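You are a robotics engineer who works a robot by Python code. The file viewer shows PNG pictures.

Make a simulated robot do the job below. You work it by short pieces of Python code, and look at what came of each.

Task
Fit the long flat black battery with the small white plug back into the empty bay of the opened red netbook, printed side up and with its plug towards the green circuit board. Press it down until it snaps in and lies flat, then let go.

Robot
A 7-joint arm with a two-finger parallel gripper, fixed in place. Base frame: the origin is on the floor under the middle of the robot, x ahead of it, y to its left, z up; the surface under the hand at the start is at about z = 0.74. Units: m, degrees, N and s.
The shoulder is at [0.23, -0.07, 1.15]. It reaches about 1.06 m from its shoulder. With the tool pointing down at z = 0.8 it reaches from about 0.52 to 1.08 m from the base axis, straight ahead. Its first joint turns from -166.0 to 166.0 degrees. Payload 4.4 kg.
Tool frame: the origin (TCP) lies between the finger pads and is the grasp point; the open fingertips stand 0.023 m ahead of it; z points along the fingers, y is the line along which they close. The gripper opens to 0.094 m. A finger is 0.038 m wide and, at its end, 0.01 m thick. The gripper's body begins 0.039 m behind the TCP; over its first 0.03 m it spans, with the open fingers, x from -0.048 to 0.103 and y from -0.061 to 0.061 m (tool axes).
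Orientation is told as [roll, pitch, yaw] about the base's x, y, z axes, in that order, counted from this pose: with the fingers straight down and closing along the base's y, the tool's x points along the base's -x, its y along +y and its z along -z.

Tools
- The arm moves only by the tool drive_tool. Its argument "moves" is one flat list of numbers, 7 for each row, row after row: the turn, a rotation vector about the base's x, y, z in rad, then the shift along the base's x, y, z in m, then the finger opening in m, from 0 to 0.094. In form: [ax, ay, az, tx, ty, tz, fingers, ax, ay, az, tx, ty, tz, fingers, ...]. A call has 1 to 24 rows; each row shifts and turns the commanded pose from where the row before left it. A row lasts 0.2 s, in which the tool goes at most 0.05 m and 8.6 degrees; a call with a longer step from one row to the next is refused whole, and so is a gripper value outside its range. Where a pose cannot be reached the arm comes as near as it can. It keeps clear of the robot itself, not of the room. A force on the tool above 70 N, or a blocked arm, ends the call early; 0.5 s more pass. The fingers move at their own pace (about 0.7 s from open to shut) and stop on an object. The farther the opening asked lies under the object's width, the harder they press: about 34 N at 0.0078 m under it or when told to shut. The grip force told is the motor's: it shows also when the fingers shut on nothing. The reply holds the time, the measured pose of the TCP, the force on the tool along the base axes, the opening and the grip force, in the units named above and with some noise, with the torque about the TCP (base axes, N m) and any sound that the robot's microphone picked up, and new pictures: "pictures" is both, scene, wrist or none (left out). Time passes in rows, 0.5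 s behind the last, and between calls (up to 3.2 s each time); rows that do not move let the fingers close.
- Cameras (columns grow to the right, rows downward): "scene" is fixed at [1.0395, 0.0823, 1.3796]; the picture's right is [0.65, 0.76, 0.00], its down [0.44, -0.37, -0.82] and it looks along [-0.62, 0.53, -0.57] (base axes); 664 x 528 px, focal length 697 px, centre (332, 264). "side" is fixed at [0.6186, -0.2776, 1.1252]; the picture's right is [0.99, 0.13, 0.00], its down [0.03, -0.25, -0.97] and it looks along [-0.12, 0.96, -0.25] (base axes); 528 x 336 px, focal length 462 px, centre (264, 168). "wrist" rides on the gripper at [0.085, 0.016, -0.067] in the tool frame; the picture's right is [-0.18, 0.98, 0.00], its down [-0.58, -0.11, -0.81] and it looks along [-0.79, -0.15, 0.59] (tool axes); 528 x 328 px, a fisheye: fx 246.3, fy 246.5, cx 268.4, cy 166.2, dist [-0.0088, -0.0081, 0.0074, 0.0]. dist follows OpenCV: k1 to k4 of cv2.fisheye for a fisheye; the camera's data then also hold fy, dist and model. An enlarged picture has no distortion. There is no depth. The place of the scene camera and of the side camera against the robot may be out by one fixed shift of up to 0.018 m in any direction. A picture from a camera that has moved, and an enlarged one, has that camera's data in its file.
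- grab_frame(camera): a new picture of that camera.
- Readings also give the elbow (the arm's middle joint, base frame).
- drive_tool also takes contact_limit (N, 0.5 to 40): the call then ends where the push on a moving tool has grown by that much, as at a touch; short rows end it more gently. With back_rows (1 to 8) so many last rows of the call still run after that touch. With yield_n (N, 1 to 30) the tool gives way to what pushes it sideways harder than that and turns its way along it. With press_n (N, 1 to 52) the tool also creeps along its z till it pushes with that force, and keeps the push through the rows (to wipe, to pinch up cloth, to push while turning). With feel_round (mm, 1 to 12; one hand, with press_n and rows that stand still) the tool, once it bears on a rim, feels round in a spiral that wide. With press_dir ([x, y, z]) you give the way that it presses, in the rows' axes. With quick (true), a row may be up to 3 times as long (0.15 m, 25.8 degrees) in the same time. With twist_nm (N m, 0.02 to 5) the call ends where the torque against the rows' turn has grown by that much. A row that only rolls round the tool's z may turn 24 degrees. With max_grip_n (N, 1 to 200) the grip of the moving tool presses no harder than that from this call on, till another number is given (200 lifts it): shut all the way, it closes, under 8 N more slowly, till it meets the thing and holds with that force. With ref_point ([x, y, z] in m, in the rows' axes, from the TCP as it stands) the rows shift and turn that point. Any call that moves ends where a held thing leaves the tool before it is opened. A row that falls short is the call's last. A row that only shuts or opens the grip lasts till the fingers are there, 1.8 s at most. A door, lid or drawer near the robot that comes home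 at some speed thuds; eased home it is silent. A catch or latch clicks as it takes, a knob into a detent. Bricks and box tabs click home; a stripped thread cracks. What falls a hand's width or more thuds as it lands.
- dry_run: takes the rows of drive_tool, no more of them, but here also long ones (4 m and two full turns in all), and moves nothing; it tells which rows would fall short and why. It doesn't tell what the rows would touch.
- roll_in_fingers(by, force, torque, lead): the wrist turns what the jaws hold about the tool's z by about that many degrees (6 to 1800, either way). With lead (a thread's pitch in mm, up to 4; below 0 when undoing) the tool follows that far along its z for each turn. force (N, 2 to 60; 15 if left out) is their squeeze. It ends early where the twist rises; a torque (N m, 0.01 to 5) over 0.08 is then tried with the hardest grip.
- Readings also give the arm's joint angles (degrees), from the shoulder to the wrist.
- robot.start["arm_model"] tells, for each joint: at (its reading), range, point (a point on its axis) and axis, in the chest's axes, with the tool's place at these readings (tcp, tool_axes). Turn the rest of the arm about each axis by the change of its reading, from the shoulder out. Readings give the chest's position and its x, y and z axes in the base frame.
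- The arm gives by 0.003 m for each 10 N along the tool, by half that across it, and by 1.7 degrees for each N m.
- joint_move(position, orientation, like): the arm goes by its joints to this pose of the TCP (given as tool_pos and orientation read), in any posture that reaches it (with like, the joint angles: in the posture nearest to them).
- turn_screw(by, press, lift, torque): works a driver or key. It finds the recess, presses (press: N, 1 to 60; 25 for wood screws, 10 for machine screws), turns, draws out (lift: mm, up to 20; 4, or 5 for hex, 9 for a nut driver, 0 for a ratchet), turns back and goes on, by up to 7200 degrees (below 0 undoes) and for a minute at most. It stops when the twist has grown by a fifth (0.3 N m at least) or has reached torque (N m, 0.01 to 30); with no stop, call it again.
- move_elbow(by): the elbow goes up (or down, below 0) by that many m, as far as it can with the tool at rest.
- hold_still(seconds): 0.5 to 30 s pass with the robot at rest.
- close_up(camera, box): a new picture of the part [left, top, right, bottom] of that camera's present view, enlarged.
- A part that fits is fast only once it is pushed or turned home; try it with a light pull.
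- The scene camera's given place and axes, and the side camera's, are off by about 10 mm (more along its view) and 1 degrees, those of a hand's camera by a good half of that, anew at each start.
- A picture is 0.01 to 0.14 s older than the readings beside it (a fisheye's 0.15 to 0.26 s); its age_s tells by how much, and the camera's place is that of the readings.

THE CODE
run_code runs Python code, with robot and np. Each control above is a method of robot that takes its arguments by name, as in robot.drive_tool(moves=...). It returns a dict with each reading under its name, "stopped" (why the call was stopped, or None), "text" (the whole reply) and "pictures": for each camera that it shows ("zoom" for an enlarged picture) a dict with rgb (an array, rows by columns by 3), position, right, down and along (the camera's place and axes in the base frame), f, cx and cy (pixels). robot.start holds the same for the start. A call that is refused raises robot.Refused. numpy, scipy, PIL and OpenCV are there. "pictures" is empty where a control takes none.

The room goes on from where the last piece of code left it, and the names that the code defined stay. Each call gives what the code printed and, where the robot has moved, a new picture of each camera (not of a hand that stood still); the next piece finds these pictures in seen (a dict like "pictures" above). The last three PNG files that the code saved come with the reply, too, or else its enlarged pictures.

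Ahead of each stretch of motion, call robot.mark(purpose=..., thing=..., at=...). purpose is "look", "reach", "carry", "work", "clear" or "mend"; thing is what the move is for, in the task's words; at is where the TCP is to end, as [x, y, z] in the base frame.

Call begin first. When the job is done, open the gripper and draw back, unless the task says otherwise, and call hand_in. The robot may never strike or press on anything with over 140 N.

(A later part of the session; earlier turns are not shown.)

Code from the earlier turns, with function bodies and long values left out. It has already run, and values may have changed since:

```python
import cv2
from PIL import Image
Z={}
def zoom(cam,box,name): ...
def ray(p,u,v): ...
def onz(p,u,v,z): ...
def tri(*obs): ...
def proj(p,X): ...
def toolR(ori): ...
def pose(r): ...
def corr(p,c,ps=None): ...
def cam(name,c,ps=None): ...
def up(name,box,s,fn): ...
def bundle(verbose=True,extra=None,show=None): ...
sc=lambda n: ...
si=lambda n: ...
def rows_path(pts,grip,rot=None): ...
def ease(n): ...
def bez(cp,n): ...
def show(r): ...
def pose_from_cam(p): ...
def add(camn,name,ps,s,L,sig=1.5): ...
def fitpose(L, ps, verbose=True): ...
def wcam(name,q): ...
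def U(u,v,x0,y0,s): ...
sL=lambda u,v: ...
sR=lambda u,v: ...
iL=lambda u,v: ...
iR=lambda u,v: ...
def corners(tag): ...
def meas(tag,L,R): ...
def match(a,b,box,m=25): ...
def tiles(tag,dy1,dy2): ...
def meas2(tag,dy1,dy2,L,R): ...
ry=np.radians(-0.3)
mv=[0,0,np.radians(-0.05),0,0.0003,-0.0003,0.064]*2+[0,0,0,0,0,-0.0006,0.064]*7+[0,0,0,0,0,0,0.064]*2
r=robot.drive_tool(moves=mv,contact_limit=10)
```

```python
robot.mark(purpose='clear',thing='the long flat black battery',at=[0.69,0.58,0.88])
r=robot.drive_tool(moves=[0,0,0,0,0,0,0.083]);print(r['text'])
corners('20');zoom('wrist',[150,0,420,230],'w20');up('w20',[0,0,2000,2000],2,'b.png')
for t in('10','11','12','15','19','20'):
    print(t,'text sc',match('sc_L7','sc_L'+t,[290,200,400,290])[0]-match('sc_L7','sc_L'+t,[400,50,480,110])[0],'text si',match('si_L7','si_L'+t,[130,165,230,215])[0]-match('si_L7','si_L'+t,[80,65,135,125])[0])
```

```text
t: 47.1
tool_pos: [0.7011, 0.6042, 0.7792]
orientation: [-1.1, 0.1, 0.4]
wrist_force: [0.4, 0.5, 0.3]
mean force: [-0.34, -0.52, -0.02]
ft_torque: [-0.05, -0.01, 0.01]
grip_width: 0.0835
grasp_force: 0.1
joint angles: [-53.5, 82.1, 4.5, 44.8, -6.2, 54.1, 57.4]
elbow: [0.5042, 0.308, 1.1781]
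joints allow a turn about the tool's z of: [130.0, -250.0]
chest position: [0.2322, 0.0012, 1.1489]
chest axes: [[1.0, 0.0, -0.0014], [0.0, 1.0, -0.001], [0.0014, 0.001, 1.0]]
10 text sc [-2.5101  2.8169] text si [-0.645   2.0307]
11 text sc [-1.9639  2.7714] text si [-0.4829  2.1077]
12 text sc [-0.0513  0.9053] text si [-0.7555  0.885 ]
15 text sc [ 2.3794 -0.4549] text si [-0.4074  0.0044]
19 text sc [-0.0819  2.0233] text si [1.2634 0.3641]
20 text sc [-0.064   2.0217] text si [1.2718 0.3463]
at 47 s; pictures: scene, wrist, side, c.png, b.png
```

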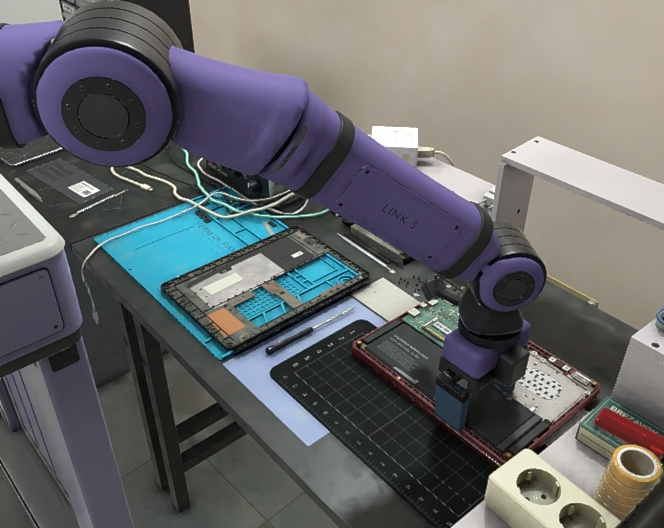

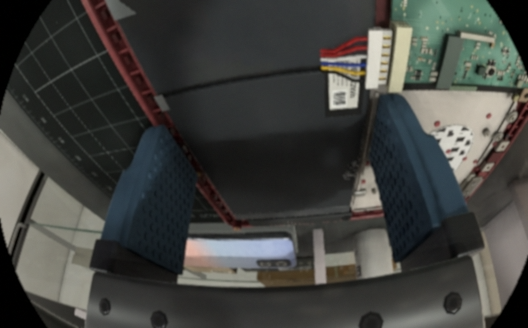

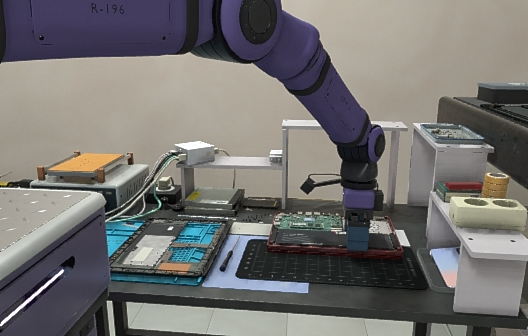

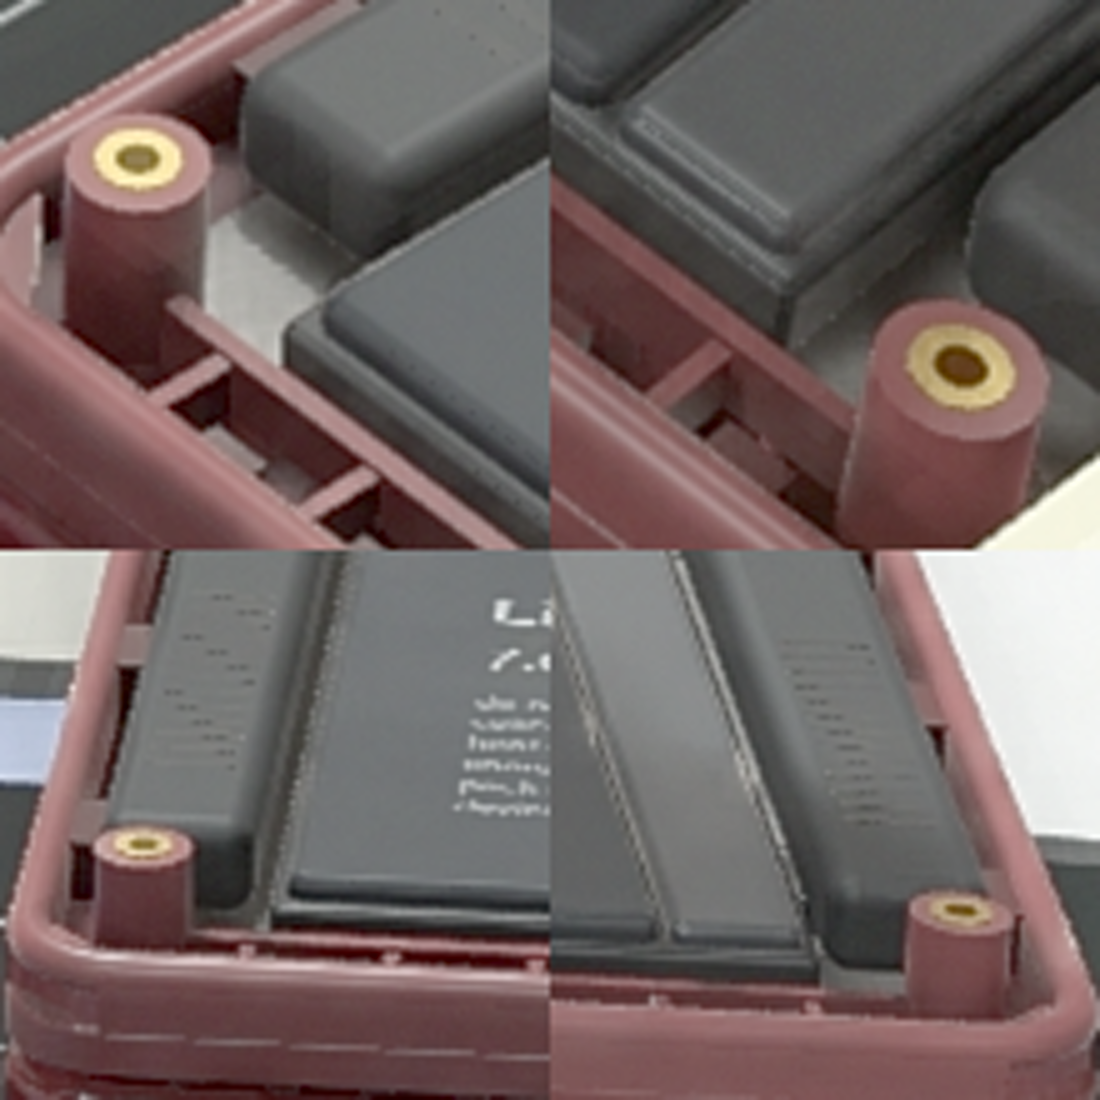

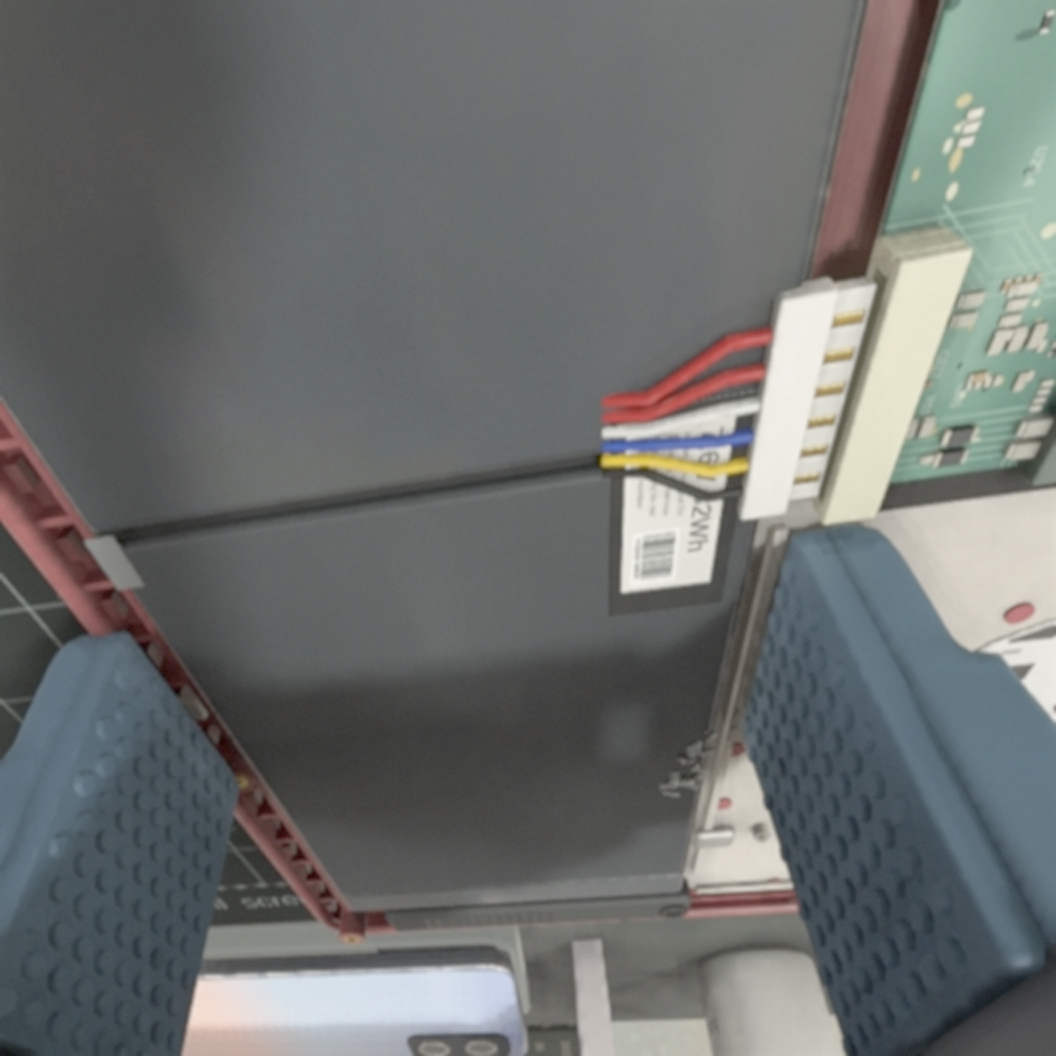

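```python
pts=bez([[0,0,0],[0,0,0.07],[-0.03,-0.06,0.13]],9)
g=np.array([0.083,0.083,0.083]+[0.094]*6)
r=robot.drive_tool(moves=rows_path(pts,g));print(r['text'])
corners('21')
meas('21',(286,338,274,906),(789,288,817,965))
zoom('scene',[335,280,615,480],'fin_sc');zoom('side',[255,195,415,270],'fin_si')
up('fin_sc',[0,0,2000,2000],1.5,'a.png');up('fin_si',[0,0,2000,2000],2,'b.png')
def shift3(tag,ref,side,bs,bn,cs,cn,P3):
    a=match('sc_%s%s'%(side,ref),'sc_%s%s'%(side,tag),bs)[0]-match('sc_%s%s'%(side,ref),'sc_%s%s'%(side,tag),bn)[0]
    b=match('si_%s%s'%(side,ref),'si_%s%s'%(side,tag),cs)[0]-match('si_%s%s'%(side,ref),'si_%s%s'%(side,tag),cn)[0]
    J=np.vstack([np.array([(proj(p,P3+e*1e-3)-proj(p,P3)) for e in np.eye(3)]).T for p in(sc('sc_%s%s'%(side,ref)),si('si_%s%s'%(side,ref)))])
    return np.linalg.lstsq(J,np.r_[a,b],rcond=None)[0]
print('left end vs pressed-to-floor state, mm',shift3('21','10','L',[290,200,400,290],[400,50,480,110],[130,165,230,215],[80,65,135,125],np.array([0.57,0.6,0.76])))
print('vs just after snap, mm',shift3('21','19','L',[290,200,400,290],[400,50,480,110],[130,165,230,215],[80,65,135,125],np.array([0.57,0.6,0.76])))
```

```text
t: 49.3
tool_pos: [0.6718, 0.5435, 0.9092]
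orientation: [-0.8, -0.1, 0.4]
wrist_force: [-0.2, 0.6, -0.1]
ft_torque: [0.0, -0.01, -0.01]
grip_width: 0.094
grasp_force: 0.0
joint angles: [-52.1, 60.9, 4.2, 72.7, -5.8, 47.0, 57.7]
elbow: [0.4916, 0.2708, 1.3386]
joints allow a turn about the tool's z of: [150.0, -260.0]
chest position: [0.2321, 0.0011, 1.1489]
chest axes: [[1.0, 0.0, -0.0013], [0.0, 1.0, -0.0008], [0.0013, 0.0008, 1.0]]
(array([0.5451, 0.5649, 0.7592]), [0.0004, 0.0004]) (array([0.7718, 0.5669, 0.7588]), [0.0001, 0.0001])
left end vs pressed-to-floor state, mm [  4.0414 -17.0243   4.894 ]
vs just after snap, mm [-0.5632 -2.8004  2.1418]
at 49 s; pictures: scene, wrist, side, c.png, a.png, b.png
```

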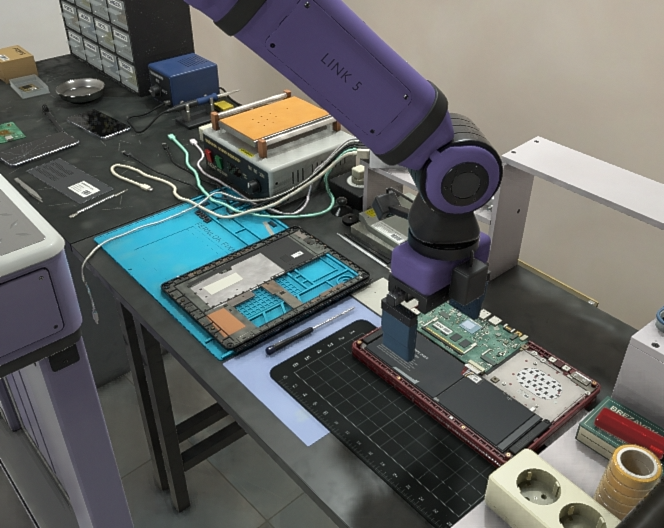

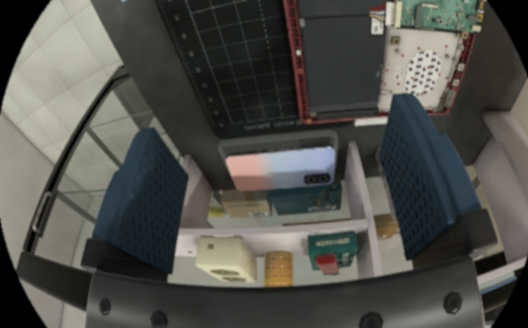

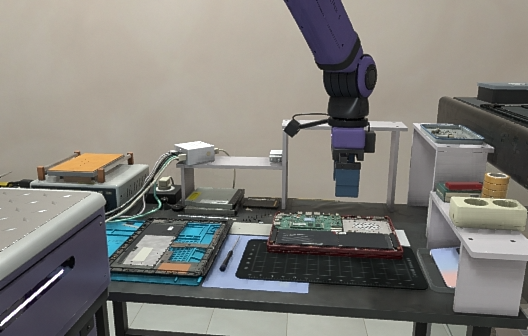

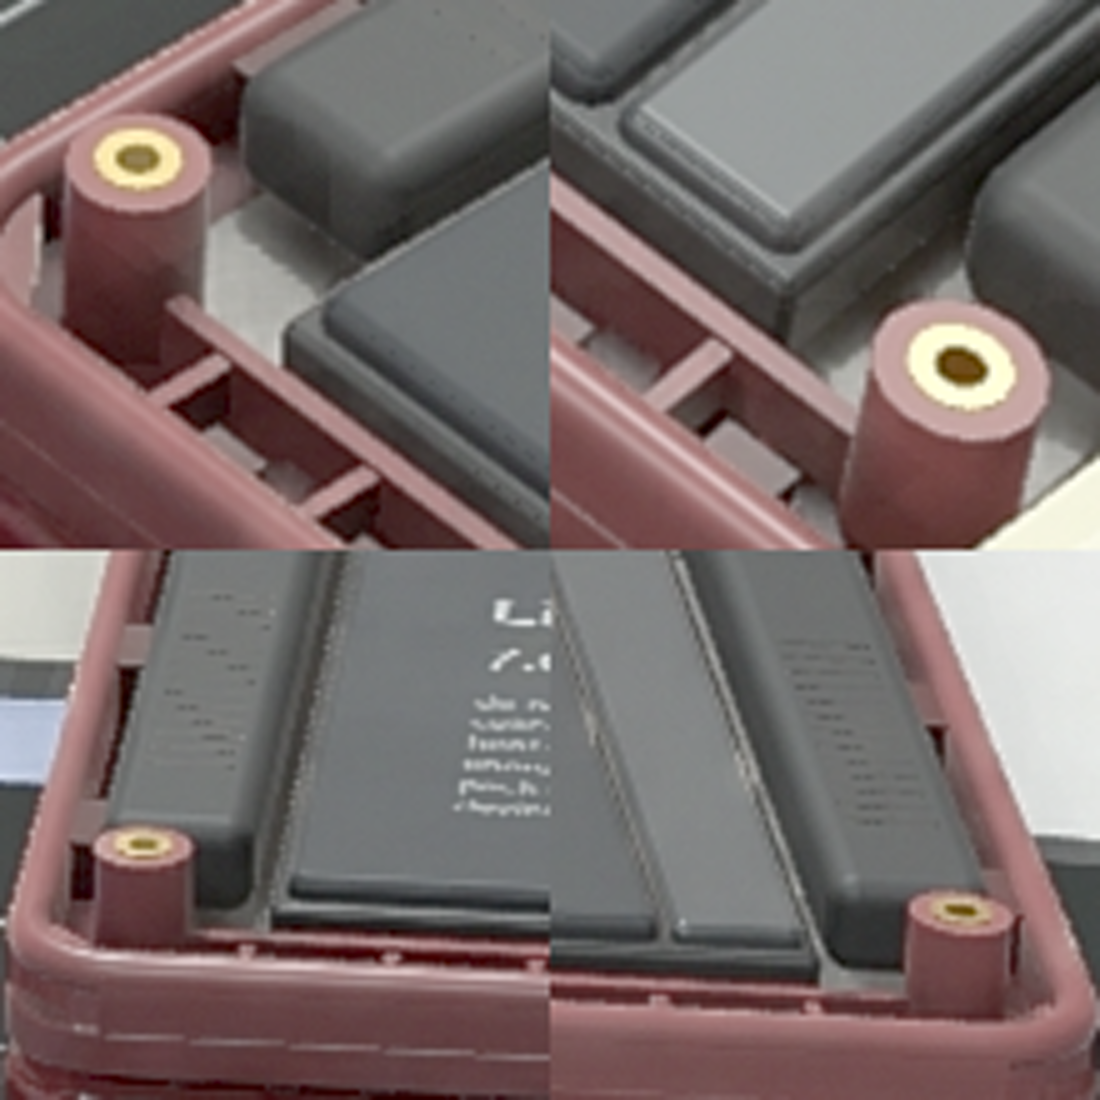

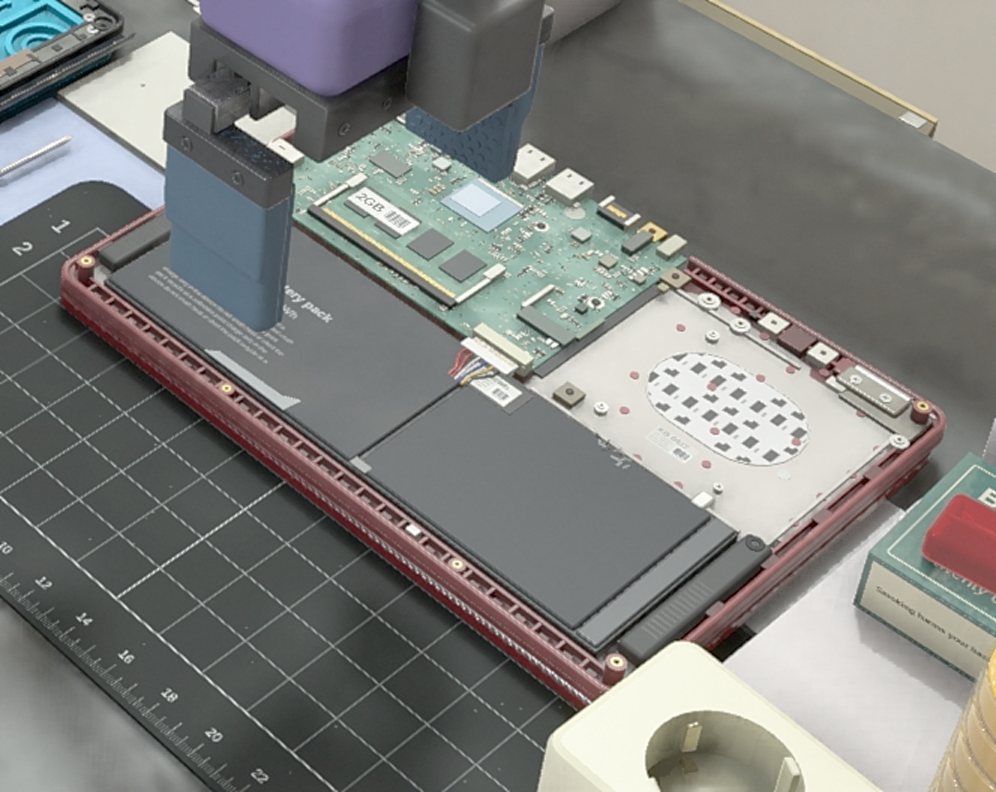

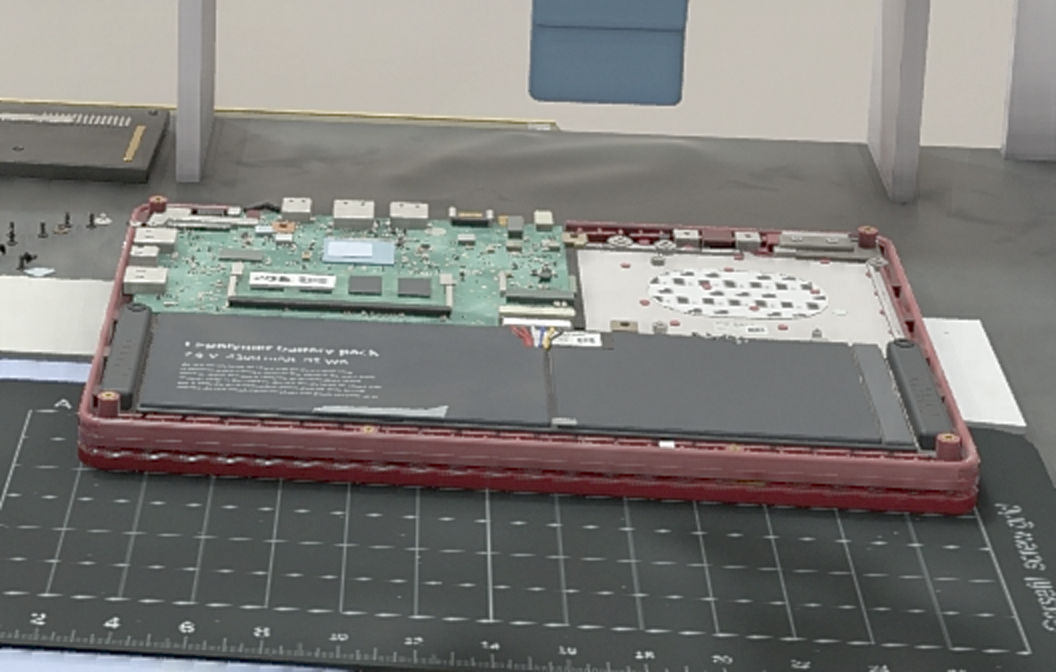

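```python
A=([290,200,400,290],[400,50,480,110],[130,165,230,215],[80,65,135,125],np.array([0.57,0.6,0.76]))
for ref in('9','10','12','7'):print('left, released vs',ref,shift3('20',ref,'L',*A))
for k,b in(('si_L',[130,165,230,215]),('si_L',[80,65,135,125]),('si_R',[365,215,420,268]),('sc_L',[140,275,200,325])):print('final vs released',k,match(k+'20',k+'21',b))
# right end: grey strip corner against the screw post / speaker
print('right, final vs pressed',shift3('21','10','R',[212,335,262,378],[265,378,300,410],[370,235,410,270],[428,252,455,275],np.array([0.765,0.57,0.76])))
a=Z['sc_R10']['rgb'][110:260,380:560];b=Z['sc_R21']['rgb'][105:255,389:569]
m=np.hstack([a,b]).astype(float);m=(255*(m/255)**0.6).astype(np.uint8)
Image.fromarray(cv2.resize(m,None,fx=3.5,fy=3.5,interpolation=cv2.INTER_CUBIC)).save('a.png')
```

```text
left, released vs 9 [0.3602 0.5193 0.4936]
left, released vs 10 [0.6319 0.1764 0.5035]
left, released vs 12 [ 0.7054 -0.7319  0.5809]
left, released vs 7 [ 0.497  -0.5236  0.0818]
final vs released si_L (array([-0.0027, -0.0035]), np.float32(0.9989852))
final vs released si_L (array([ 0.004, -0.   ]), np.float32(0.9992693))
final vs released si_R (array([-0.0234, -0.0372]), np.float32(0.8945235))
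final vs released sc_L (array([-0.0048, -0.0035]), np.float32(0.9987852))
right, final vs pressed [0.1928 0.0986 0.2591]
at 49 s; pictures: a.png
```

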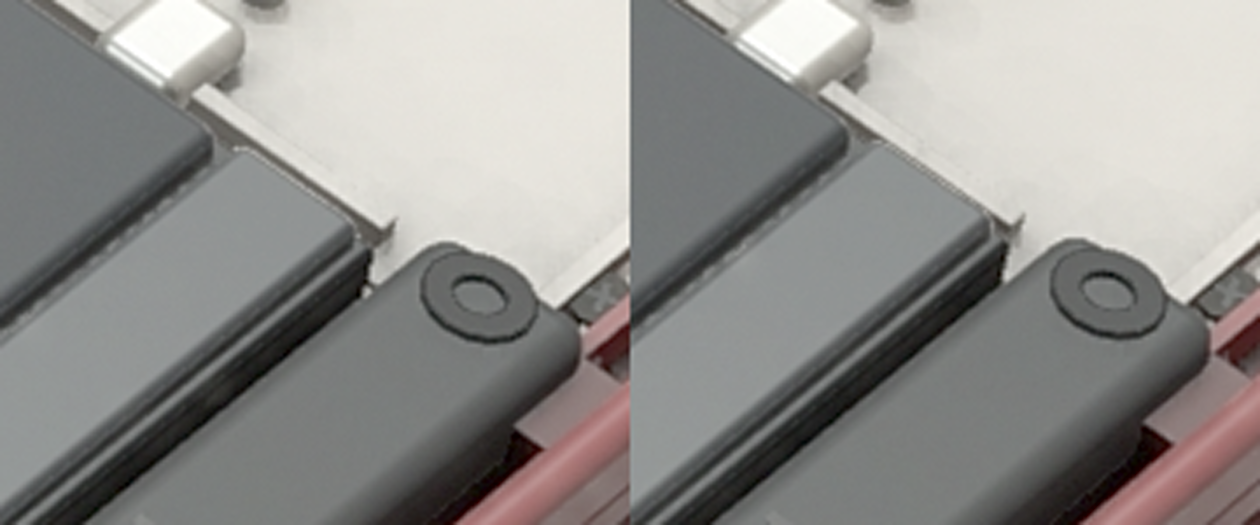

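Request:
hand_in()

```text
Handed in.
```

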